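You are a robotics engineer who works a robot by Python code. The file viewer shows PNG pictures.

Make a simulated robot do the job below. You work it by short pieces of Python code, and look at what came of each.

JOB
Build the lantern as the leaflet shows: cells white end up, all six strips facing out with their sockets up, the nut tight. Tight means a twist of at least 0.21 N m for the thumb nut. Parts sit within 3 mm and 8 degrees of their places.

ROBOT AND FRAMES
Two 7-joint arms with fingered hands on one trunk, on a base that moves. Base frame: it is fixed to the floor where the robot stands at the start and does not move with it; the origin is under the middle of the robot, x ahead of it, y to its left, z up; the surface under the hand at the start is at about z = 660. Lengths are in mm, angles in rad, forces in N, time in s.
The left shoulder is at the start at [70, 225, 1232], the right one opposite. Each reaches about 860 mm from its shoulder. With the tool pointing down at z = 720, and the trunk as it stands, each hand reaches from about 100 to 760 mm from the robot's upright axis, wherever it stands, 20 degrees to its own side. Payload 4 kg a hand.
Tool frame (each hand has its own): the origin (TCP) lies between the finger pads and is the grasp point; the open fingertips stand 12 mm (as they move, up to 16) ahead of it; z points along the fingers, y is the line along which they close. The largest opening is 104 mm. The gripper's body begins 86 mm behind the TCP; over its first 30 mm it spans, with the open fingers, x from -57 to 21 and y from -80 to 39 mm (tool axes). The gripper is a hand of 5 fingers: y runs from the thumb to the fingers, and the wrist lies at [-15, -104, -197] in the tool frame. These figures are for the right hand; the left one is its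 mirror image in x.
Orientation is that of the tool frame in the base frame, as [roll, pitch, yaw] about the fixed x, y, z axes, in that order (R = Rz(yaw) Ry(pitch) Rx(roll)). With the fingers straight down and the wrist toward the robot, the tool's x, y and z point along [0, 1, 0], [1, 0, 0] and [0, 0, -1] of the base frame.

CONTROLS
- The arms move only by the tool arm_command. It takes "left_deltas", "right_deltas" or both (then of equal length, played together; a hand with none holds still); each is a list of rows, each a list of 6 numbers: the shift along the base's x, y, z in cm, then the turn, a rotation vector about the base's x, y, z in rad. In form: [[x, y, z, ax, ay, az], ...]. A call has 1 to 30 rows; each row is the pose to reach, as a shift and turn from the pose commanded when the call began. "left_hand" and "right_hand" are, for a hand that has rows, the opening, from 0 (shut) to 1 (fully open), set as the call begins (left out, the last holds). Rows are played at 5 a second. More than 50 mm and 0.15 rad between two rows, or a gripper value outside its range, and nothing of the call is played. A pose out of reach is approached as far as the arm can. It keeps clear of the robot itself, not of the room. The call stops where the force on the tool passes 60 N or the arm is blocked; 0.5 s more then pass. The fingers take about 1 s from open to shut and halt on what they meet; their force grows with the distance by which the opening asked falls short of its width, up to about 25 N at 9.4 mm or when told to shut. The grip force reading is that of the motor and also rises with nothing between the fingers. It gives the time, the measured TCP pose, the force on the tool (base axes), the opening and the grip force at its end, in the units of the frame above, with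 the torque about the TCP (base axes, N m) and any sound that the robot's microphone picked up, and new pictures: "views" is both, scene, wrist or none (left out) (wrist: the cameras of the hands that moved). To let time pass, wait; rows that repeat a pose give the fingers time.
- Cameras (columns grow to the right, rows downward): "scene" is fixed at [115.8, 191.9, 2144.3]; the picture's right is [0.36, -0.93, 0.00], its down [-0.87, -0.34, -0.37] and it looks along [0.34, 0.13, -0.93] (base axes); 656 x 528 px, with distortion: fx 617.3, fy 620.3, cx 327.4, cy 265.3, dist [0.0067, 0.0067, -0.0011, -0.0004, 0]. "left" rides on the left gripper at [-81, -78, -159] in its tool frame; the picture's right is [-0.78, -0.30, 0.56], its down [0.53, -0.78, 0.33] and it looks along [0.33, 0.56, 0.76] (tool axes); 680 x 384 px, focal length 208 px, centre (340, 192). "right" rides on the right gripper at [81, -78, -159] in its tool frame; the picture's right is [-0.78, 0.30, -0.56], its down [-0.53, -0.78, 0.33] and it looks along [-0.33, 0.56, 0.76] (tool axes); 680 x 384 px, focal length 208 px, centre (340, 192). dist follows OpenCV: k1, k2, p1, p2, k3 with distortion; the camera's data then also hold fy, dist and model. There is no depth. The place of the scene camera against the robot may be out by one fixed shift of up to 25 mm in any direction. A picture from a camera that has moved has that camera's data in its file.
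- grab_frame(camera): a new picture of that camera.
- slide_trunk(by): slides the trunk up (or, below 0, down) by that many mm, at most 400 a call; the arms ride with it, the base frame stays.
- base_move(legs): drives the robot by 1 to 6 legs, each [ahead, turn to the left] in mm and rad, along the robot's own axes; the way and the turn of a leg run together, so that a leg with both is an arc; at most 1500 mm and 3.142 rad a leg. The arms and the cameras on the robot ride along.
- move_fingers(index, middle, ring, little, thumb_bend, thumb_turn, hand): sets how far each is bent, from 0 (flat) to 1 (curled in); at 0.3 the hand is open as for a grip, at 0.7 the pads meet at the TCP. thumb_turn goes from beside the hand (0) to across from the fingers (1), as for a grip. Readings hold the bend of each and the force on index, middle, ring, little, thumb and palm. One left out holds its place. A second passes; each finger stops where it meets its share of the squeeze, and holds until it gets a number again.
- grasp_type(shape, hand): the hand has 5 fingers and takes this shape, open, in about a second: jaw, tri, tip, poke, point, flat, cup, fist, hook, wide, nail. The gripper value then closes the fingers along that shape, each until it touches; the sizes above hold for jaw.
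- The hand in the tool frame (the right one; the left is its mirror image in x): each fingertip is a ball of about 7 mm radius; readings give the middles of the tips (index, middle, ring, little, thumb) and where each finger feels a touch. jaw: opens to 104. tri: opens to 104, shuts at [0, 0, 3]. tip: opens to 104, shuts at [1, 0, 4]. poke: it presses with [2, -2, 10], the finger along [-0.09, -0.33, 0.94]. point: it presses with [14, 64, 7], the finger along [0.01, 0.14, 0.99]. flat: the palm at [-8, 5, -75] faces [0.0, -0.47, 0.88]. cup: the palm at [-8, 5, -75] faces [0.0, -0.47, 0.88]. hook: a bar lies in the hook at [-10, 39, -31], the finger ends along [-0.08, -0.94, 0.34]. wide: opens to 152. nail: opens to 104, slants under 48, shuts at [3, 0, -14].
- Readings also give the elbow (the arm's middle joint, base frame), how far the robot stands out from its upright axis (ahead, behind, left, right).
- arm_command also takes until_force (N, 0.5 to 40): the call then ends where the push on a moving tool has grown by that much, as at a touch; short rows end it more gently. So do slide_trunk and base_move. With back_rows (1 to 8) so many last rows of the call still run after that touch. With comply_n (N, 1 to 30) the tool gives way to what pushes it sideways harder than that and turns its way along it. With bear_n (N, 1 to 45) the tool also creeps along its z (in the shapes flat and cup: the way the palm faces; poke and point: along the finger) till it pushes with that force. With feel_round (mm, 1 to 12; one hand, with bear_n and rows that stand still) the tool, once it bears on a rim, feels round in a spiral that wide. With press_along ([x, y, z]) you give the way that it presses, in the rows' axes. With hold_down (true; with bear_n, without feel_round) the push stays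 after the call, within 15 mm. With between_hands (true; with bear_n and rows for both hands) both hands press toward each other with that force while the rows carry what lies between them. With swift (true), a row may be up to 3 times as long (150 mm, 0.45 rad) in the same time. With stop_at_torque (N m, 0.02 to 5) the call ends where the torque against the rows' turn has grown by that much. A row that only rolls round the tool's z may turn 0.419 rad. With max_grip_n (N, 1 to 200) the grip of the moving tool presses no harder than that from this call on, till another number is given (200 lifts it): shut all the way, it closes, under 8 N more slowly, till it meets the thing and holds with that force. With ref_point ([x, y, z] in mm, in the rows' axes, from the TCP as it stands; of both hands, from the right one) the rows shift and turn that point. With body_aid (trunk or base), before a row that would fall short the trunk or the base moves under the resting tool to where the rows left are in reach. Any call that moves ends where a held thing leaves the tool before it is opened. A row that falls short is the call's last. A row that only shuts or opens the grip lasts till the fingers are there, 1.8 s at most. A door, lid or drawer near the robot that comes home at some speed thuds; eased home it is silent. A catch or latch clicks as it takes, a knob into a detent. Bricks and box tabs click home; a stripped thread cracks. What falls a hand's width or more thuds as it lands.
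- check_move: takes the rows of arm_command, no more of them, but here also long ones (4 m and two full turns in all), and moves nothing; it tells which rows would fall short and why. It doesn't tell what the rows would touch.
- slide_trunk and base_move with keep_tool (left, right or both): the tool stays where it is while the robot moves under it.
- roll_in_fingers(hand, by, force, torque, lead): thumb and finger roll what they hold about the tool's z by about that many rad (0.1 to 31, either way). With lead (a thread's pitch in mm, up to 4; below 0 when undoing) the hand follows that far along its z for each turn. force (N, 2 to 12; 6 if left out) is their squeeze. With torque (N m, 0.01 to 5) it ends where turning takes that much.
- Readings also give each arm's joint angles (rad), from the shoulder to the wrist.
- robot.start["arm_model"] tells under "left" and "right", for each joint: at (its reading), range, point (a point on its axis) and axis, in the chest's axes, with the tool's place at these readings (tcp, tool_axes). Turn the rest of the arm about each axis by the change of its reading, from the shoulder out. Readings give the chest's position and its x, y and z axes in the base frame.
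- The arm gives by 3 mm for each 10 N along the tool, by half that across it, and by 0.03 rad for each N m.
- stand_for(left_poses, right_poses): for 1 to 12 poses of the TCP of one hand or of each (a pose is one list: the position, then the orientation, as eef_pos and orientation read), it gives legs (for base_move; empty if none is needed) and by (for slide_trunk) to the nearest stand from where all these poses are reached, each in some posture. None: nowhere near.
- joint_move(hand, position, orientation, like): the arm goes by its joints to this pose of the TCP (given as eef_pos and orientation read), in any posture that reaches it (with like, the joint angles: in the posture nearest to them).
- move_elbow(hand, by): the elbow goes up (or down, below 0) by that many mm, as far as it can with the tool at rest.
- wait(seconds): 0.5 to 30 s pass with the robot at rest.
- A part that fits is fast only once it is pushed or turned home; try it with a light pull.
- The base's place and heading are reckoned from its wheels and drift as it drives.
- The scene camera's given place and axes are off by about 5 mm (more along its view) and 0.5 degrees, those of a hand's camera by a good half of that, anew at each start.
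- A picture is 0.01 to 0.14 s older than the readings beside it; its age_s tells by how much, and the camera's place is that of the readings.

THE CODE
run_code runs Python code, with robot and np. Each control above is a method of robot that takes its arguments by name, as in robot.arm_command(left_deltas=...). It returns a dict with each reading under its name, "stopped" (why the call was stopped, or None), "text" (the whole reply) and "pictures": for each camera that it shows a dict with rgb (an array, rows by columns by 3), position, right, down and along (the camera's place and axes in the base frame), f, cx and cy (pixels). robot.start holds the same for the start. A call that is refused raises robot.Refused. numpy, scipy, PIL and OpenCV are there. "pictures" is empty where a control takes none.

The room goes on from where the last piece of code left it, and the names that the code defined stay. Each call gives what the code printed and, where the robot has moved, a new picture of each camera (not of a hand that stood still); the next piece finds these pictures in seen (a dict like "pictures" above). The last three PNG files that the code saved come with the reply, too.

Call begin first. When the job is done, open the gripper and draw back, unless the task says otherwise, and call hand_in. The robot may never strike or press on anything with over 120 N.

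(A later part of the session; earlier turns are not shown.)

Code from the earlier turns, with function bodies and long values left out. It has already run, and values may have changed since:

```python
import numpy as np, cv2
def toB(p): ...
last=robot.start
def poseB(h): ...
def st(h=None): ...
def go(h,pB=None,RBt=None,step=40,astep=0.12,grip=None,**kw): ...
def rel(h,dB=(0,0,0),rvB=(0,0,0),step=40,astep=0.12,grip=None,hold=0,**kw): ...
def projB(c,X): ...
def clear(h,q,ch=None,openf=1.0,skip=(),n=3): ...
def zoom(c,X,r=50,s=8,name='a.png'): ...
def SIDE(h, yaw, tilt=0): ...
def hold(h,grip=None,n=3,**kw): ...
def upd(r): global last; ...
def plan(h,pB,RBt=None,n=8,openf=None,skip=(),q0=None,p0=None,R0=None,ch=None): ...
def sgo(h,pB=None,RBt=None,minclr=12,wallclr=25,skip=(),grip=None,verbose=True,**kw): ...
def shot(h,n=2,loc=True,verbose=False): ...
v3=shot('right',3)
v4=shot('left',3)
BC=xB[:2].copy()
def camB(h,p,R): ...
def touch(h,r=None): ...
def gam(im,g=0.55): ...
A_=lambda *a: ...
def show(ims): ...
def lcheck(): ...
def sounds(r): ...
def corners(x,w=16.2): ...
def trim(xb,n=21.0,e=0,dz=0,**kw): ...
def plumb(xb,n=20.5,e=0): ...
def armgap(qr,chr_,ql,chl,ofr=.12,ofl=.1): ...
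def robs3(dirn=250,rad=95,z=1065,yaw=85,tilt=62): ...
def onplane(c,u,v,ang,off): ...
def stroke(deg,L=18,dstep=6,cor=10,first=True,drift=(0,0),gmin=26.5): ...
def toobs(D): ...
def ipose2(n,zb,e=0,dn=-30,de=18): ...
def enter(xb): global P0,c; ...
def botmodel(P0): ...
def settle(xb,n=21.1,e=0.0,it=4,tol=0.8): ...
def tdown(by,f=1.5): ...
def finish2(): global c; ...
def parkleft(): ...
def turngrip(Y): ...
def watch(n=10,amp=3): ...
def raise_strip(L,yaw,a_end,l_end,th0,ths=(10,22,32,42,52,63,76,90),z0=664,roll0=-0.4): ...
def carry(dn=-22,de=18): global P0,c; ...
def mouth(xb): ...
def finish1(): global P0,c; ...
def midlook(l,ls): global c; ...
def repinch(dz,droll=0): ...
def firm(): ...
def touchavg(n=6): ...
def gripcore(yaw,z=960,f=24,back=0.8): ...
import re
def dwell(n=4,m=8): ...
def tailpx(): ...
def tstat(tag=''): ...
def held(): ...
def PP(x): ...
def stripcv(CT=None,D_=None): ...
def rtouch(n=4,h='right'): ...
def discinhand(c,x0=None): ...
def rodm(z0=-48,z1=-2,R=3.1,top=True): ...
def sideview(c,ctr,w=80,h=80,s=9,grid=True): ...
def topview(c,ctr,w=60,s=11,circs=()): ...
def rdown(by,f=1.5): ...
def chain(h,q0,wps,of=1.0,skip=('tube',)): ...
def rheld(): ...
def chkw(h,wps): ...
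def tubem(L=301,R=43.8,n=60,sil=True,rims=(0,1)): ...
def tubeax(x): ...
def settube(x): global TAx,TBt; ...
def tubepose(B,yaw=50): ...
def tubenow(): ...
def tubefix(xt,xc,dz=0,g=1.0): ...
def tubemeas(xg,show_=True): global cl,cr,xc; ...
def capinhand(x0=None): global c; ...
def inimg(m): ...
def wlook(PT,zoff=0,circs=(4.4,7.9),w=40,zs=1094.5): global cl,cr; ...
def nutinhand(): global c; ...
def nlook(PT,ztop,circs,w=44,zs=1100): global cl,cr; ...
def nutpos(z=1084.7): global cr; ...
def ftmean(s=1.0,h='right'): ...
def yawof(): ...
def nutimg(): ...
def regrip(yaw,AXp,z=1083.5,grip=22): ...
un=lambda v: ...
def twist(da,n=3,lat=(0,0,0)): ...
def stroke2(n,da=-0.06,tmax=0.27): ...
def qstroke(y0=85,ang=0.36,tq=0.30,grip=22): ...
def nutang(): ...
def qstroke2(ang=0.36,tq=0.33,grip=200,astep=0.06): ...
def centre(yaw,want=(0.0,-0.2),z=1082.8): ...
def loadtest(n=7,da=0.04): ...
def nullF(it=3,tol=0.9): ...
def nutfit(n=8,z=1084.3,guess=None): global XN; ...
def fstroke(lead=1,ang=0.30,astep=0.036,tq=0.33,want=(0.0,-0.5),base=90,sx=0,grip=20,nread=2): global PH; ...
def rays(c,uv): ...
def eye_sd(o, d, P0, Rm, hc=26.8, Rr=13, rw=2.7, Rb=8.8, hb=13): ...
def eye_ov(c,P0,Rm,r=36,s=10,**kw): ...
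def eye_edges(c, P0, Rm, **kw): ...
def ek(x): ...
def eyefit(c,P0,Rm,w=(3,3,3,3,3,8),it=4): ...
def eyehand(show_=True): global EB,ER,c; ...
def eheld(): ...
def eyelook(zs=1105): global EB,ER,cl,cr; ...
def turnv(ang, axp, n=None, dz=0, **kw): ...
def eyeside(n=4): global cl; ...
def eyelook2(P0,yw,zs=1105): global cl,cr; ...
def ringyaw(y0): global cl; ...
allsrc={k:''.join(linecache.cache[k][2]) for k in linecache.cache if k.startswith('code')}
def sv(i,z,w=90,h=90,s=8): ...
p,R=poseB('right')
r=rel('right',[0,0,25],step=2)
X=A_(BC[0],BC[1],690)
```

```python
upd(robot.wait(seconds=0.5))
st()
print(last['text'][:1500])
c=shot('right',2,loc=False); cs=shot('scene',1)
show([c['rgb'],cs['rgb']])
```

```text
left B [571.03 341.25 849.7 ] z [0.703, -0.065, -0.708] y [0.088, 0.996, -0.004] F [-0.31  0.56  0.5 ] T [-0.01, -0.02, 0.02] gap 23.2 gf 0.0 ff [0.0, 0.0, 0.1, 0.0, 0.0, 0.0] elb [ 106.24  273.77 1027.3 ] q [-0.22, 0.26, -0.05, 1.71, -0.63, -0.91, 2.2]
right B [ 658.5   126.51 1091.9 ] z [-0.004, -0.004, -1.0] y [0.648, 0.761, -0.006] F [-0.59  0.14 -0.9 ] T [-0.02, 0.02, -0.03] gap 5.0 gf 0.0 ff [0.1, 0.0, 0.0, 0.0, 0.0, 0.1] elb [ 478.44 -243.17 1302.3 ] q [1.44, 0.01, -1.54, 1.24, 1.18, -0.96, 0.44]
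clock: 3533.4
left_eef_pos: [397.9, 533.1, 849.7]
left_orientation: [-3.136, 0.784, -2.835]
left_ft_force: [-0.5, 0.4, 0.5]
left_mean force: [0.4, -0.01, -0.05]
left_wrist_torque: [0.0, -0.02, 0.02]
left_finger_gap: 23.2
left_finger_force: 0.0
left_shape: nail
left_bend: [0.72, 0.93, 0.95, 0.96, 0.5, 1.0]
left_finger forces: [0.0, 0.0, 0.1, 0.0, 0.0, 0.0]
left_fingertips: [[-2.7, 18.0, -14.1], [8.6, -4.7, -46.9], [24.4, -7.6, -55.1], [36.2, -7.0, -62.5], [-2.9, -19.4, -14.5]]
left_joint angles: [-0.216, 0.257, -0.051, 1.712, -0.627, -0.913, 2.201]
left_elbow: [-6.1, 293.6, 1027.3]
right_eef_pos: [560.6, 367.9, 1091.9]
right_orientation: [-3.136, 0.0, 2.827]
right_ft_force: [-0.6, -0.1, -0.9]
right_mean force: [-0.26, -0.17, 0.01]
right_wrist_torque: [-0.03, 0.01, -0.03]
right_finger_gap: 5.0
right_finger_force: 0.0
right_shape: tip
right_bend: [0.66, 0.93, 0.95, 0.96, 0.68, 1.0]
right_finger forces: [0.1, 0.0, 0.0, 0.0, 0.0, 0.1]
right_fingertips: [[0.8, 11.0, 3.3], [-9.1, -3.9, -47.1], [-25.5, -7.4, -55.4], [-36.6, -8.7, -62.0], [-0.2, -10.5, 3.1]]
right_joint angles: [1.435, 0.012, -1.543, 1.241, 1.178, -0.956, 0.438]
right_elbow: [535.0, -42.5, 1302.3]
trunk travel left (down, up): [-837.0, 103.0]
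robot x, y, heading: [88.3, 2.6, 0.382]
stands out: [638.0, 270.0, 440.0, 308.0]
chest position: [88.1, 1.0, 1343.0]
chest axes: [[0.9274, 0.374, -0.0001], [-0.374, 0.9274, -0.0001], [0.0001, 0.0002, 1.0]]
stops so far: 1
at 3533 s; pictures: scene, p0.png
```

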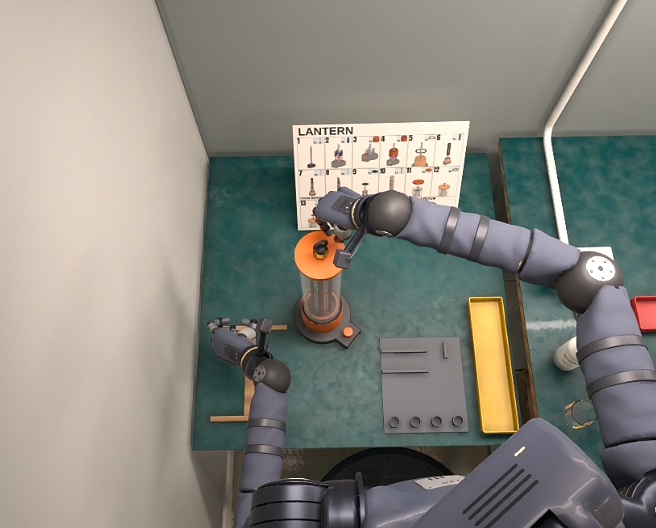

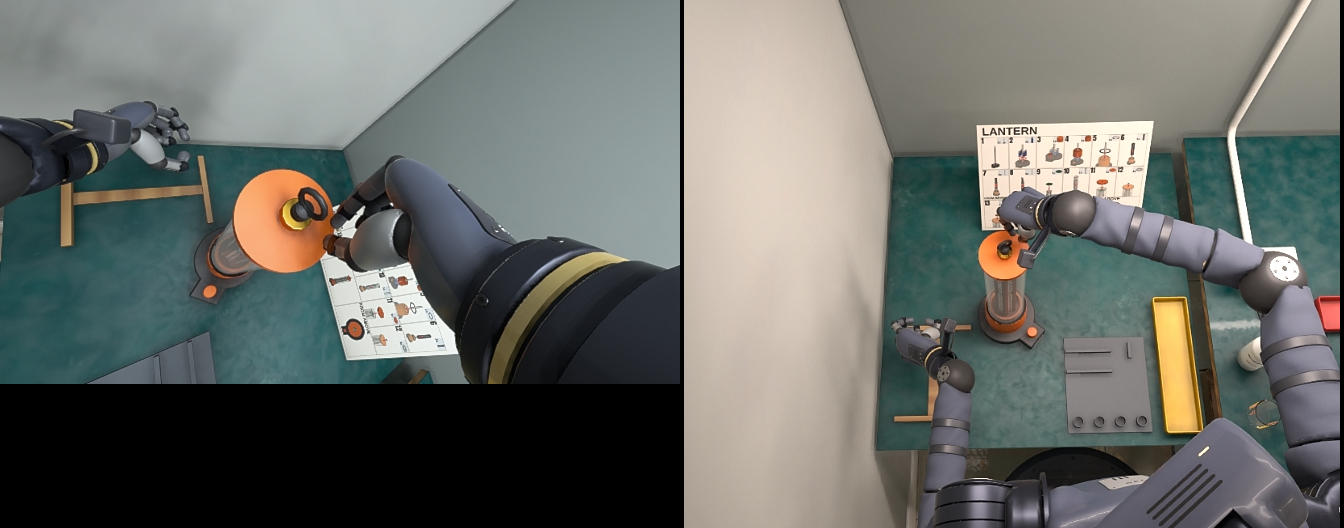

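```python
R0=poseB('right')[1]
r=go('right',A_(668,117,1105),R0,step=8,until_force=3)
print(r['stopped']); st('right')
r=sgo('right',A_(675,110,1160),R0,minclr=5)
r=sgo('right',A_(600,-10,1170),R0)
st('right')
c=shot('right',2,loc=False)
show([c['rgb']])
```

```text
None
right B [ 666.71  117.83 1105.2 ] z [-0.004, -0.004, -1.0] y [0.648, 0.761, -0.006] F [ 0.11  0.28 -0.1 ] T [0.0, -0.02, -0.01] gap 5.0 gf 0.0 ff [0.0, 0.0, 0.0, 0.1, 0.0, 0.0] elb [ 479.79 -248.81 1304.8 ] q [1.45, 0.03, -1.52, 1.23, 1.21, -0.97, 0.4]
right [ 676.3  109.  1159.7] elb [ 481. -256. 1331.] [(46, 'rod', 34), (82, 'capl', 6)]
right [ 598.7   -7.8 1168.8] elb [ 453. -389. 1335.] [(126, 'rod', 2), (134, 'capl', 6)]
right B [ 598.69   -7.83 1168.8 ] z [-0.004, -0.004, -1.0] y [0.648, 0.761, -0.006] F [-0.44 -0.79 -0.2 ] T [0.01, 0.02, -0.01] gap 5.0 gf 0.1 ff [0.0, 0.0, 0.0, 0.0, 0.0, 0.0] elb [ 452.66 -389.16 1335.3 ] q [1.55, 0.47, -1.46, 1.82, 1.27, -1.1, 0.53]
at 3537 s; pictures: scene, right, p1.png
```

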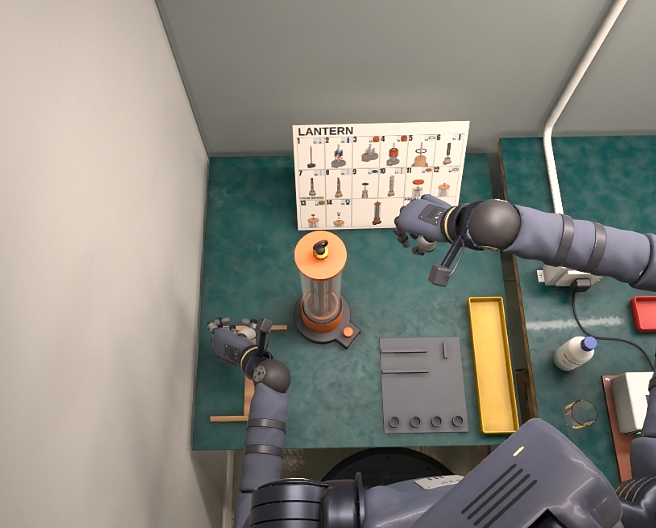

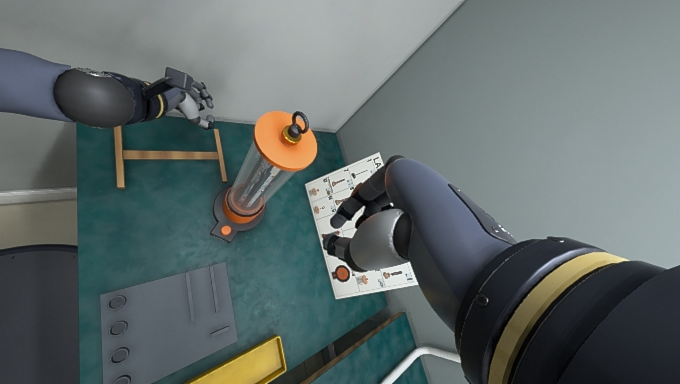

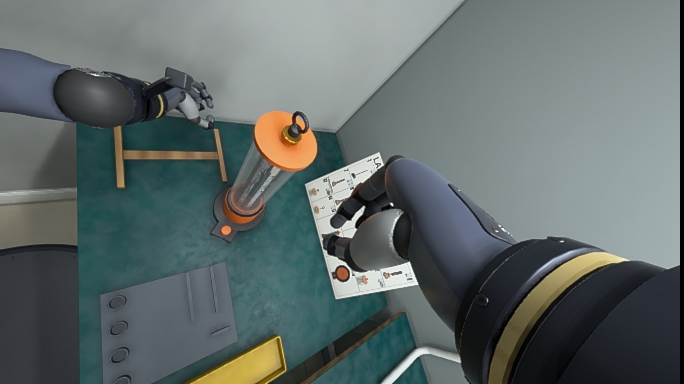

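```python
cA=shot('left',5)
print(lcheck())
print(plan('left',A_(610,320,950),SIDE('left',-25,5))[1:])
sgo('left',A_(610,320,950),SIDE('left',-25,5),step=25,astep=0.08,wallclr=20,until_force=4)
cB=shot('left',6)
show([gam(cA['rgb']),gam(cB['rgb'])])
show([sideview(cB,A_(628.6,151,900),w=170,h=480,s=2.2,grid=False),sideview(cA,A_(628.6,151,900),w=170,h=480,s=2.2,grid=False)])
```

```text
[ 104.63  273.79 1026.2 ]
(np.float64(0.0003733109808259709), array([  97.97,  213.17, 1015.35]), [(63, 'wall', 41, 0.88), (100, 'core', 34, 1.0), (109, 'capl', 51, 0.12), (127, 'rod', 34, 1.0), (151, 'lant', 34, 0.12)])
left [610.6 318.8 951. ] elb [ 101.  200. 1017.] [(66, 'wall', 41), (99, 'core', 34)]
e dir [-0.64 -0.77  0.  ] cam [ 436.8  309.6 1043.9] 24
e dir [-0.69 -0.73  0.  ] cam [ 505.9  267.1 1020. ] 6
at 3542 s; pictures: scene, left, p2.png, p3.png
```

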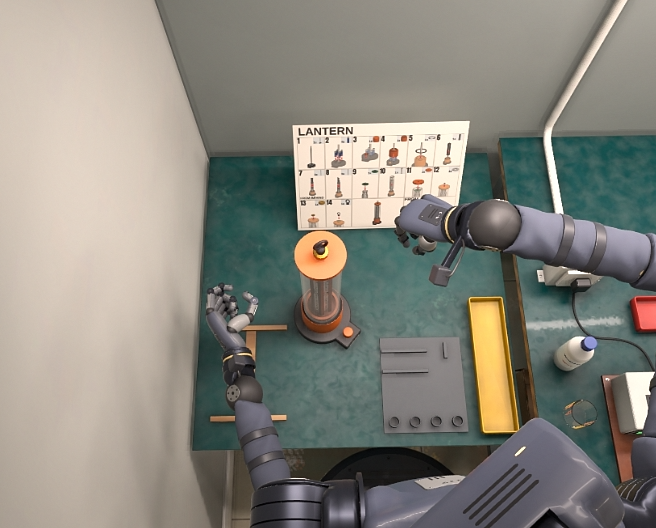

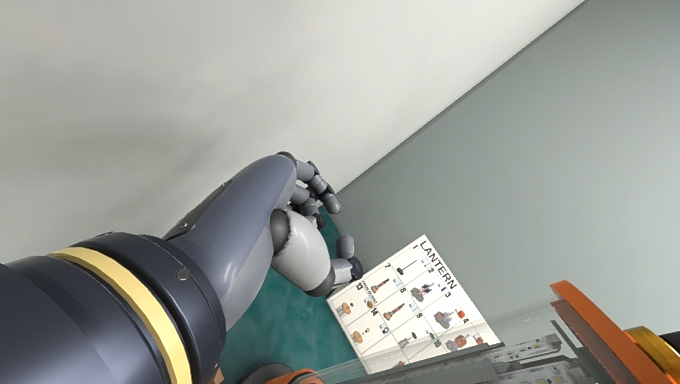

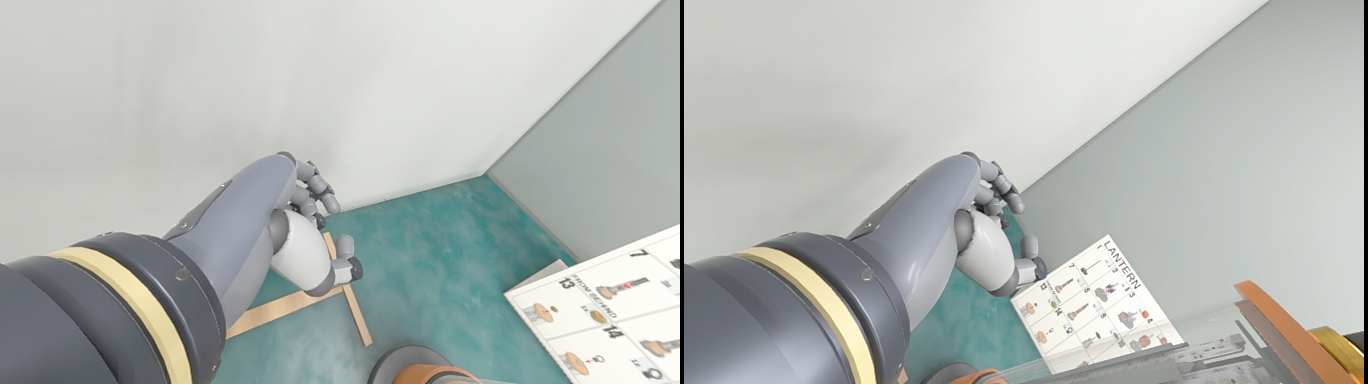

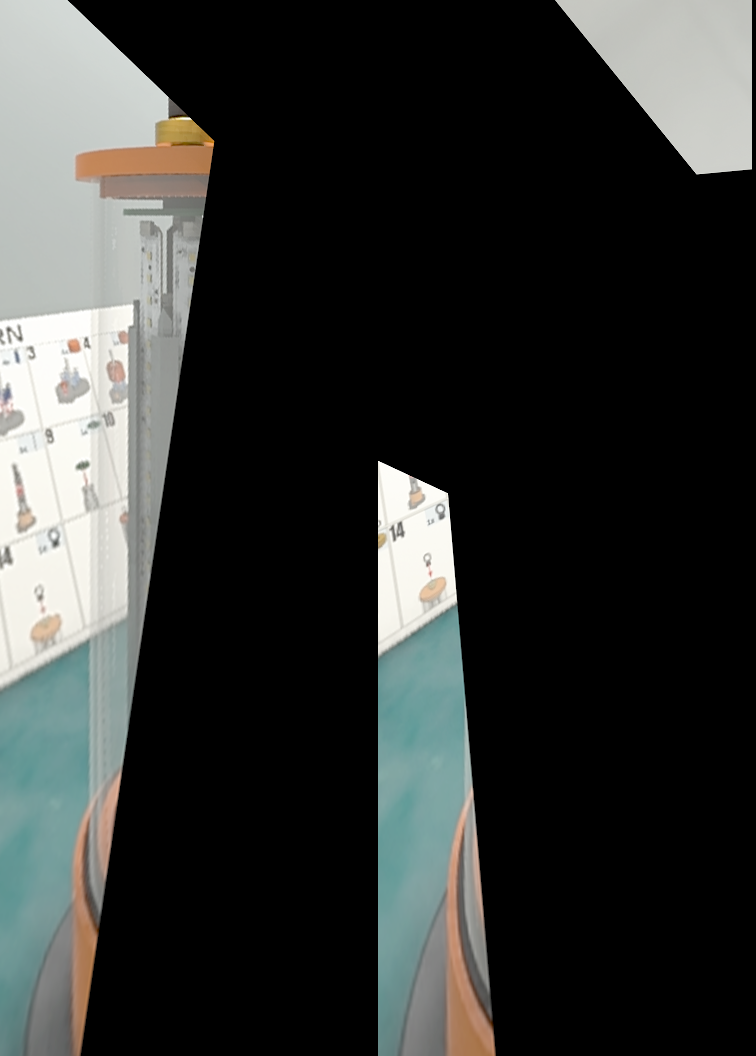

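```python
for P_,yw_,tl_ in ((A_(650,290,940),-50,5),(A_(660,280,940),-52,5),(A_(640,290,940),-48,10)):
    q,e,el,w=plan('left',P_,SIDE('left',yw_,tl_)); cam=camB('left',P_,SIDE('left',yw_,tl_))
    print(P_,yw_,round(e,1),el.round(),w[:3],toB(cam['position']).round(),projB(cam,np.array([[628.6,151,660],[628.6,151,900],[628.6,151,1128.]])).round())
```

```text
[650. 290. 940.] -50 0.0 [ 154.  303. 1032.] [(40, 'wall', 65, 1.0), (73, 'core', 34, 1.0), (100, 'rod', 34, 1.0)] [ 491.  357. 1033.] [[267. 390.]
 [401. 349.]
 [715. 253.]]
[660. 280. 940.] -52 0.0 [ 166.  305. 1033.] [(42, 'wall', 65, 1.0), (64, 'core', 34, 1.0), (91, 'rod', 34, 1.0)] [ 503.  352. 1033.] [[261. 392.]
 [396. 350.]
 [724. 249.]]
[640. 290. 940.] -48 0.0 [ 134.  327. 1042.] [(48, 'wall', 65, 1.0), (72, 'core', 34, 1.0), (99, 'rod', 34, 1.0)] [ 484.  345. 1046.] [[285. 379.]
 [408. 341.]
 [742. 238.]]
at 3542 s; pictures: none, as the robot has not moved
```

```python
sgo('left',A_(640,290,945),SIDE('left',-48,8),step=12,astep=0.06,wallclr=25,until_force=4)
cB=shot('left',6)
show([sideview(cB,A_(628.6,151,900),w=170,h=480,s=2.2,grid=False),sideview(cB,A_(628.6,151,1020),w=110,h=150,s=7,grid=False)])
```

```text
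left [637.1 289.2 943.8] elb [ 131.  336. 1044.] [(47, 'wall', 65), (71, 'core', 34)]
e dir [-0.8 -0.6  0. ] cam [ 480.1  347.9 1045.9] 37
e dir [-0.8 -0.6  0. ] cam [ 480.1  347.9 1045.9] 37
at 3544 s; pictures: scene, left, p4.png
```

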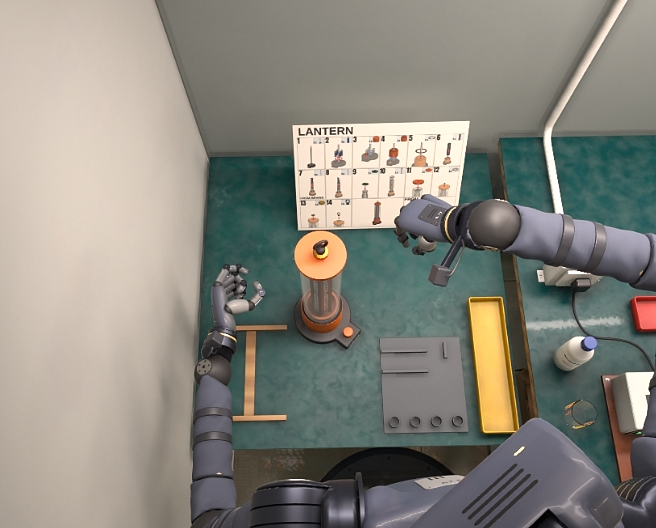

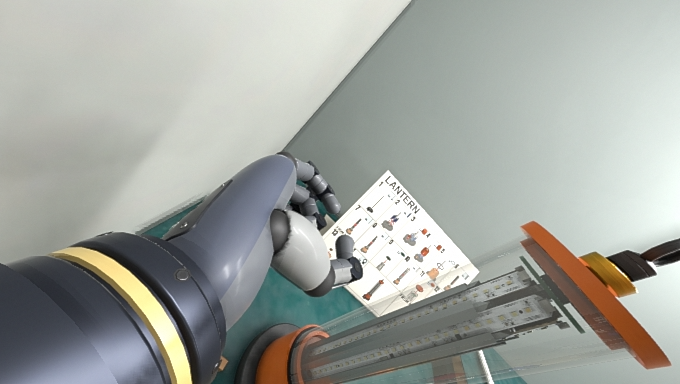

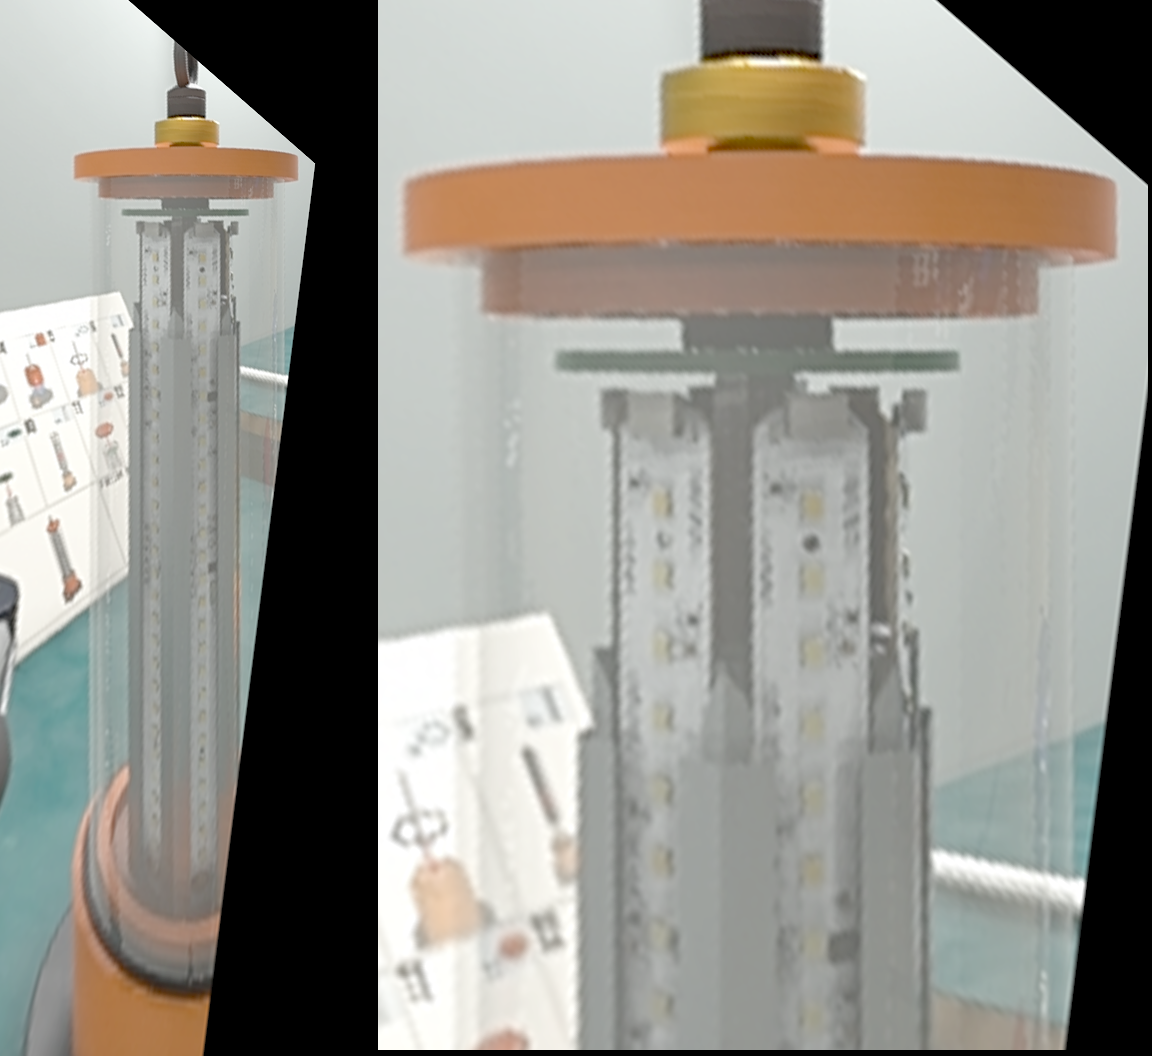

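```python
sgo('left',A_(610,315,950),SIDE('left',-25,5),step=15,astep=0.07,wallclr=25,until_force=4)
for P_,R_ in ((A_(470,290,950),SIDE('left',-10,20)),(A_(450,280,930),SIDE('left',-5,40)),(A_(480,300,900),SIDE('left',-5,45))):
    q,e,el,w=plan('left',P_,R_,openf=1.0);print(P_,round(e,1),q.round(2),el.round(),w[:3])
print()
for P_,R_ in ((A_(560,-60,1000),SIDE('right',48,30)),(A_(640,12,945),SIDE('right',48,8))):
    q,e,el,w=plan('right',P_,R_);print(P_,round(e,1),q.round(2),el.round(),w[:3])
```

```text
left [610.6 314.1 951.6] elb [  97.  214. 1016.] [(70, 'wall', 41), (94, 'core', 34)]
[470. 290. 950.] 0.0 [-0.64 -0.23  0.26  2.09 -0.93 -0.21  2.3 ] [ -23.  122. 1070.] [(61, 'wall', 2, 0.12), (67, 'core', 34, 0.12), (94, 'rod', 34, 0.12)]
[450. 280. 930.] 0.0 [-0.65 -0.04  0.02  2.22 -0.81 -0.82  2.09] [ -29.  180. 1066.] [(63, 'wall', 2, 0.12), (66, 'core', 34, 0.12), (93, 'rod', 34, 0.12)]
[480. 300. 900.] 0.0 [-0.51  0.07  0.02  2.1  -0.7  -0.94  2.05] [  11.  216. 1044.] [(61, 'wall', 2, 0.12), (67, 'core', 34, 0.12), (94, 'rod', 34, 0.12)]

[ 560.  -60. 1000.] 0.0 [ 0.31  0.52 -1.15  2.08 -0.57 -1.2   2.48] [ 247. -410. 1062.] [(122, 'psu', 64, 1.0), (124, 'capl', 6, 0.25), (129, 'rod', 2, 0.12)]
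[640.  12. 945.] 0.0 [-0.11 -0.38 -0.16  1.41 -0.18  0.08  1.27] [ 137. -134. 1035.] [(78, 'core', 34, 1.0), (87, 'capl', 6, 0.5), (105, 'rod', 34, 1.0)]
at 3546 s; pictures: scene, left
```

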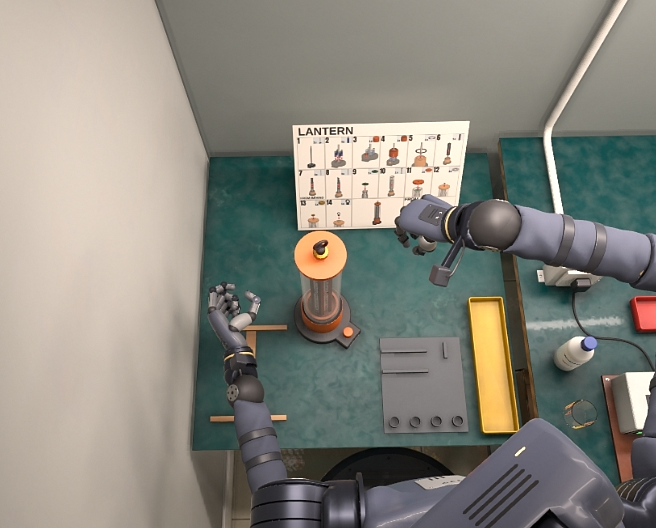

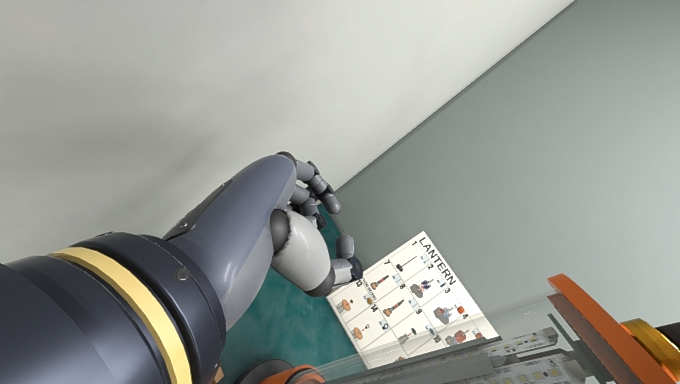

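```python
sgo('left',A_(480,300,900),SIDE('left',-5,45),step=20,astep=0.08,wallclr=25,until_force=5)
chkw('right',[(A_(560,-60,1000),SIDE('right',48,30)),(A_(630,0,945),SIDE('right',48,8))])
print(plan('right',A_(560,-60,1000),SIDE('right',48,30))[1:])
```

```text
left [480.1 301.1 898.3] elb [  18.  265. 1048.] [(107, 'wall', 2), (145, 'core', 34)]
13 every row is in reach
(np.float64(0.00043616685812709183), array([ 245.14, -409.25, 1062.97]), [(123, 'psu', 64, 1.0), (124, 'capl', 6, 0.25), (129, 'rod', 2, 0.12), (133, 'core', 6, 0.38), (215, 'bottle', 55, 0.88)])
at 3552 s; pictures: scene, left
```

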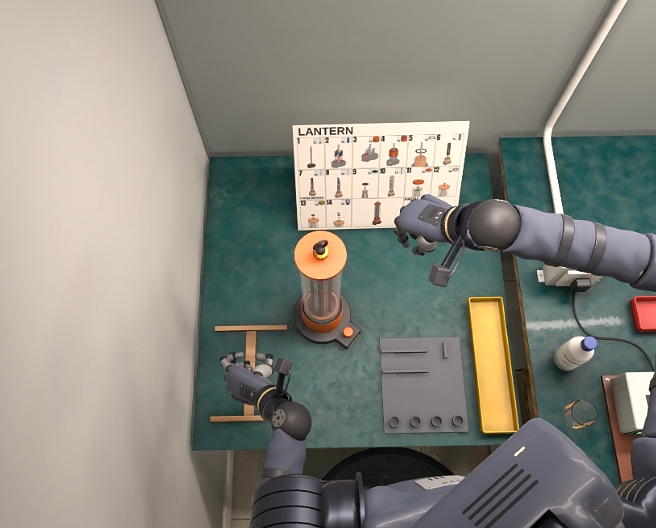

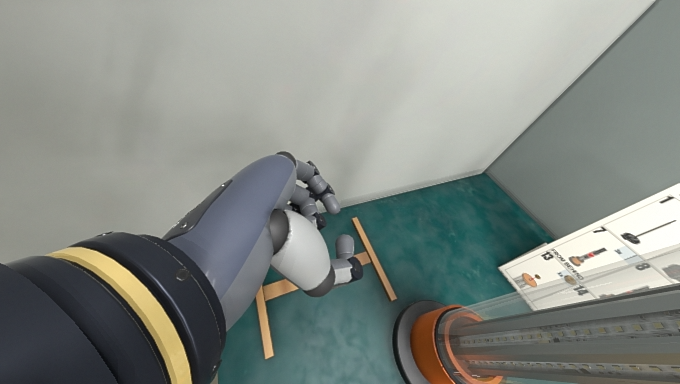

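```python
sgo('right',A_(560,-60,1000),SIDE('right',48,30),step=20,astep=0.1,until_force=6)
sgo('right',A_(630,0,945),SIDE('right',48,8),step=15,astep=0.07,until_force=4)
cC=shot('right',6)
show([sideview(cC,A_(628.6,151,900),w=190,h=490,s=2.15,grid=False),sideview(cC,A_(628.6,151,1020),w=110,h=150,s=7,grid=False)])
```

```text
right [ 560.9  -62.6 1000.9] elb [ 256. -414. 1070.] [(127, 'psu', 64), (166, 'core', 34)]
Traceback (most recent call last):
  File "code603", line 2, in <module>
    sgo('right',A_(630,0,945),SIDE('right',48,8),step=15,astep=0.07,until_force=4)
    ~~~^^^^^^^^^^^^^^^^^^^^^^^^^^^^^^^^^^^^^^^^^^^^^^^^^^^^^^^^^^^^^^^^^^^^^^^^^^^
  File "code51", line 18, in sgo
    if bad or e>3: raise Unsafe(f'{h} to {pB}: ikerr {e:.1f} q {q} elb {el.round()} {w[:3]}')
                   ^^^^^^^^^^^^^^^^^^^^^^^^^^^^^^^^^^^^^^^^^^^^^^^^^^^^^^^^^^^^^^^^^^^^^^^^^^
Unsafe: right to [630.   0. 945.]: ikerr 3.6 q [-0.05 -0.09 -0.48  1.47 -1.57 -0.29  2.98] elb [ 150. -221. 1014.] [(90, 'core', 34, 1.0), (117, 'rod', 34, 1.0), (125, 'psu', 64, 0.12)]
at 3561 s; pictures: scene, right
```

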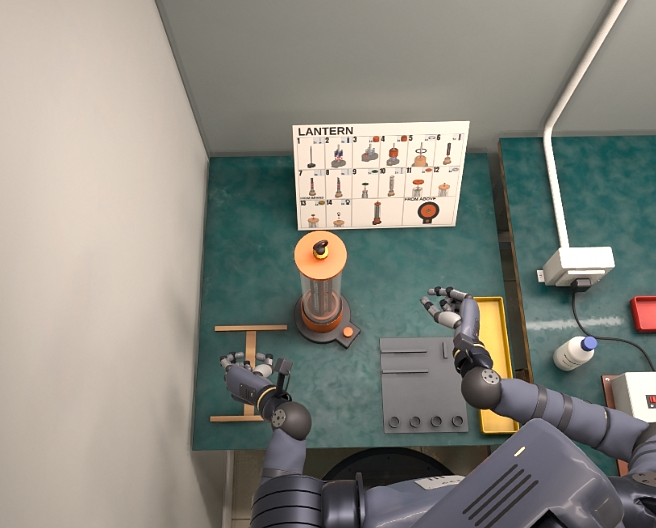

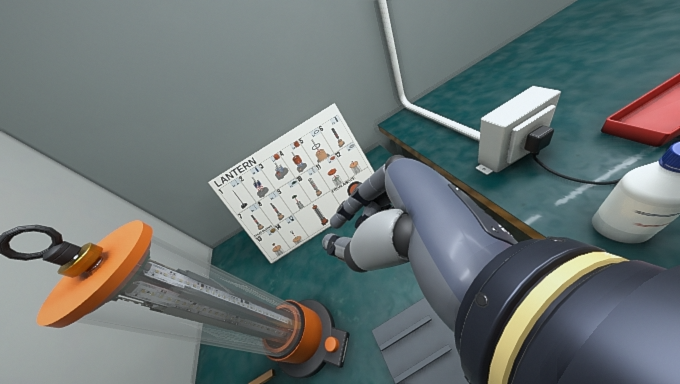

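```python
sgo('right',A_(600,-10,900),SIDE('right',52,28),step=15,astep=0.07,until_force=4)
cC=shot('right',6)
show([sideview(cC,A_(628.6,151,890),w=220,h=520,s=2.0,grid=False),sideview(cC,A_(628.6,151,1050),w=110,h=170,s=6.1,grid=False)])
```

```text
right [600.1 -11.1 898.7] elb [ 257. -351. 1040.] [(105, 'core', 34), (132, 'rod', 34)]
e dir [ 0.78 -0.62  0.  ] cam [ 473.7  -43.2 1048.1] 51
e dir [ 0.78 -0.62  0.  ] cam [ 473.7  -43.2 1048.1] 51
at 3566 s; pictures: scene, right, p5.png
```

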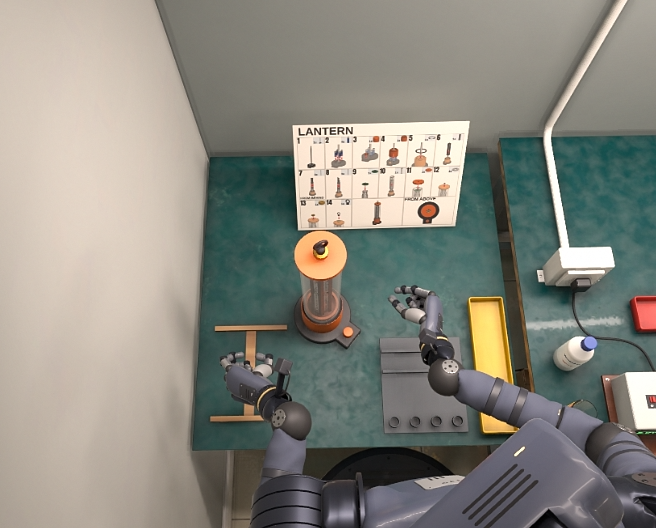

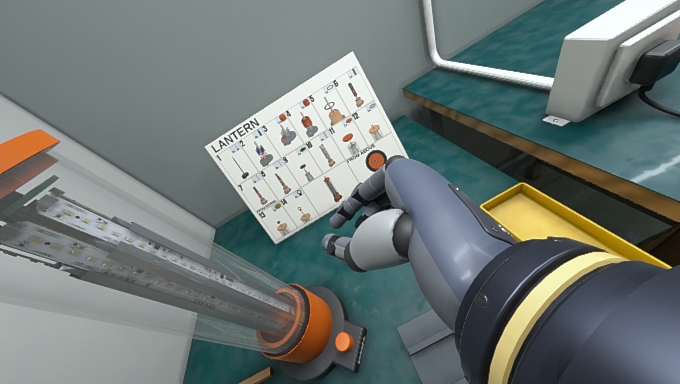

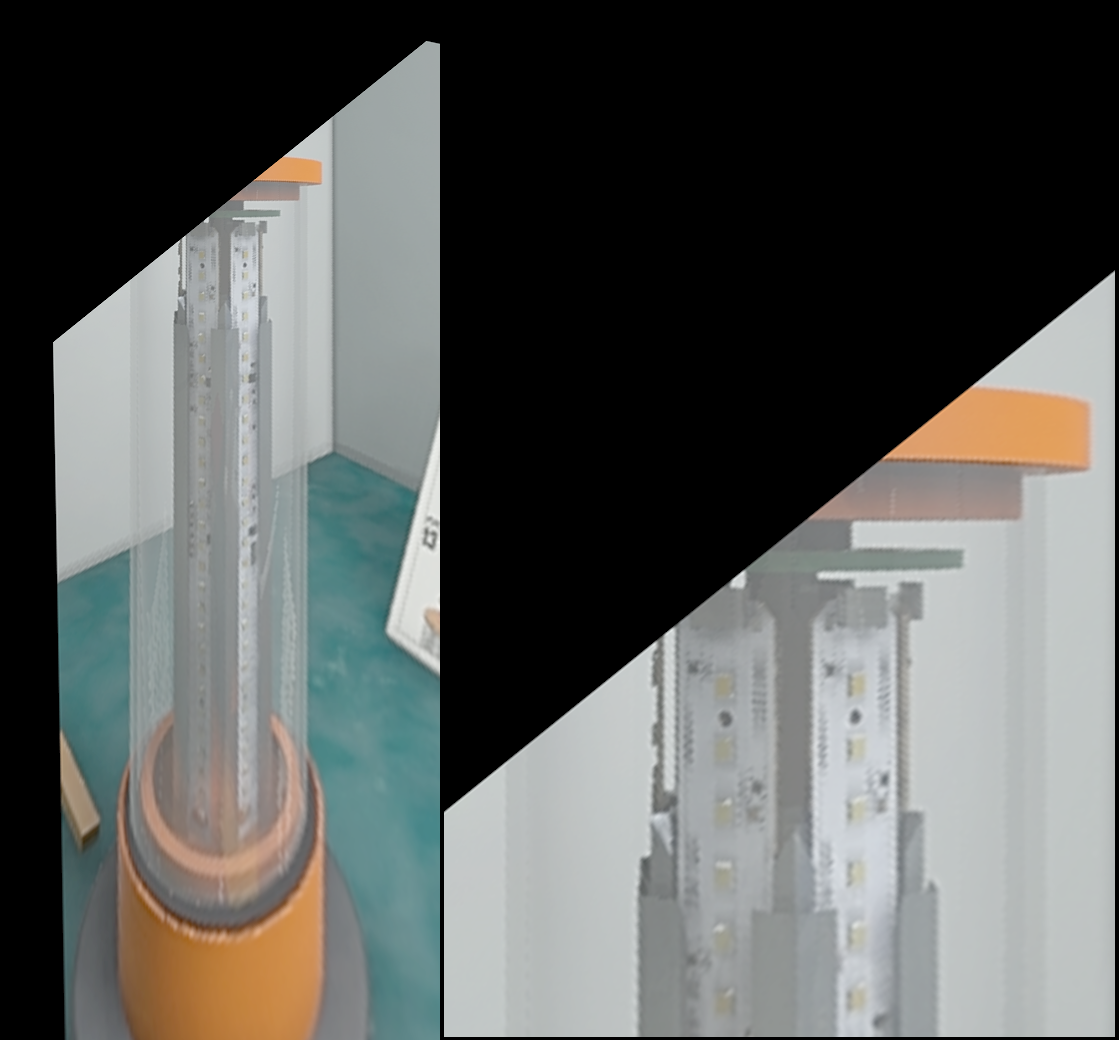

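```python
sgo('right',A_(520,-90,950),SIDE('right',45,35),step=20,astep=0.08,until_force=5)
print(clear('left',last['left_joint angles'],openf=1.0)[:3], clear('right',last['right_joint angles'],openf=1.0)[:3])
r=hold('right',1.0,n=5,max_grip_n=200);sounds(r)
r=hold('left',1.0,n=5,max_grip_n=200);sounds(r)
r=upd(robot.wait(seconds=3));sounds(r);st()
sc=shot('scene',3)
show([robot.start['pictures']['scene']['rgb'],sc['rgb']])
```

```text
right [519.3 -87.4 951.6] elb [ 209. -423. 1062.] [(116, 'psu', 64), (205, 'core', 34)]
[(81, 'wall', 2), (124, 'core', 34), (151, 'rod', 34)] [(116, 'psu', 64), (194, 'core', 34), (209, 'bottle', 41)]
left B [480.06 301.08 898.4 ] z [0.709, -0.06, -0.702] y [0.084, 0.997, -0.0] F [-0.08 -0.18  0.4 ] T [-0.02, 0.01, 0.02] gap 98.5 gf 0.0 ff [0.1, 0.0, 0.1, 0.0, 0.0, 0.0] elb [  18.14  264.98 1048.2 ] q [-0.5, 0.23, -0.08, 2.08, -0.71, -1.04, 2.21]
right B [519.45 -87.23 951.3 ] z [0.577, 0.586, -0.569] y [0.71, -0.705, -0.005] F [ 0.42 -0.28  0.1 ] T [0.01, 0.01, 0.03] gap 98.6 gf 0.2 ff [0.1, 0.0, 0.1, 0.0, 0.0, 0.1] elb [ 209.23 -423.16 1061.4 ] q [0.18, 0.57, -1.16, 2.07, -0.66, -1.22, 2.53]
at 3582 s; pictures: scene, right, left, p6.png
```

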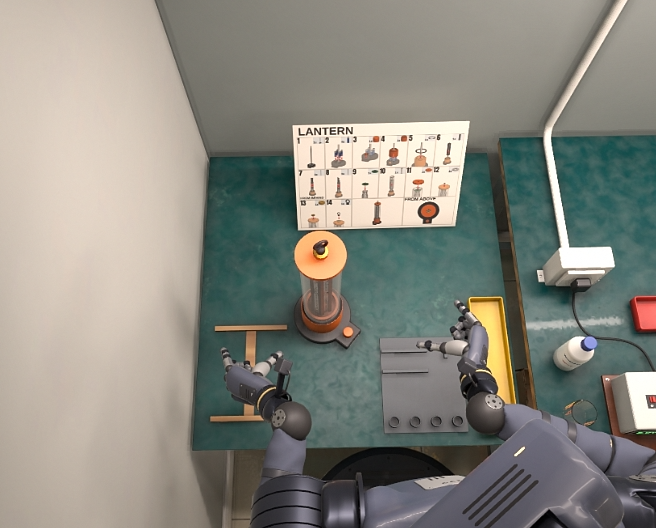

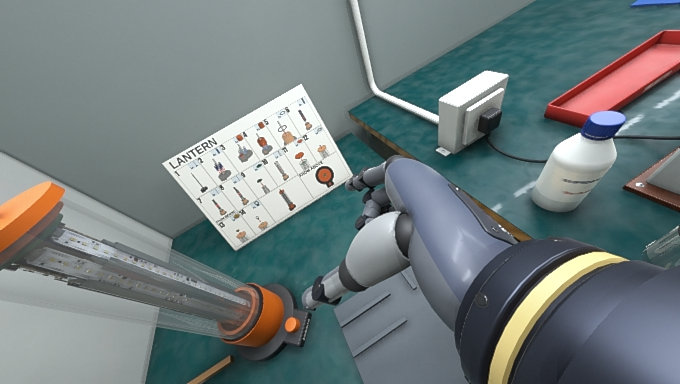

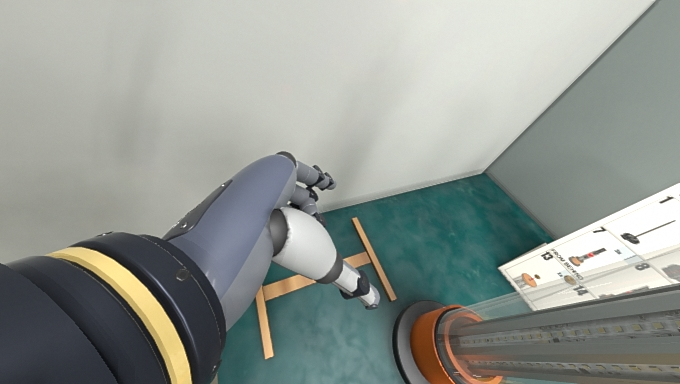

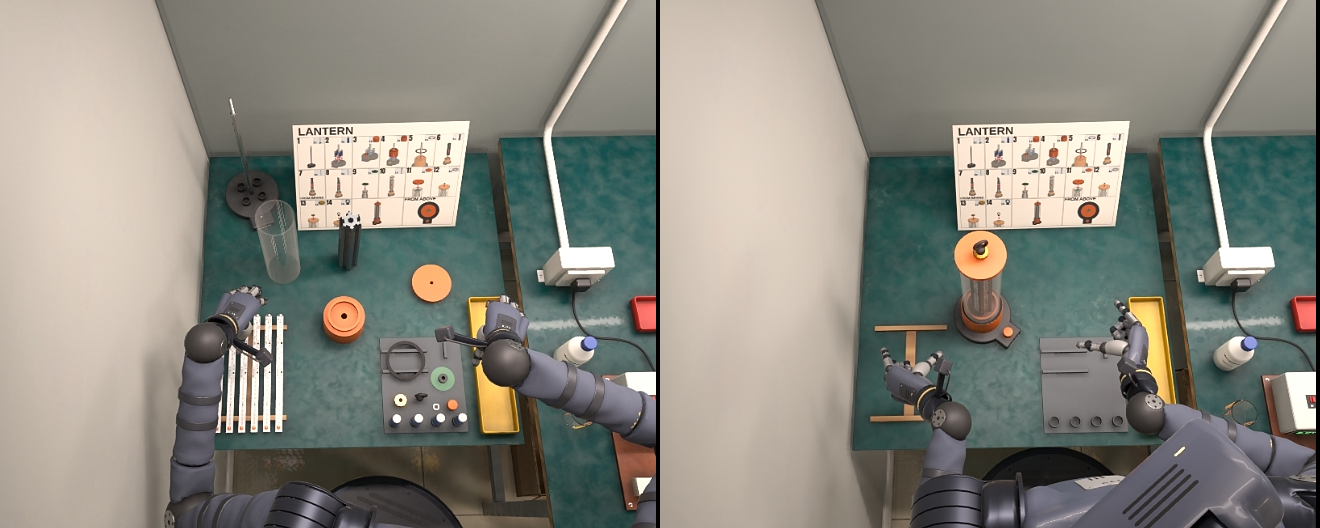

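Request:
hand_in()

```text
Handed in.
```

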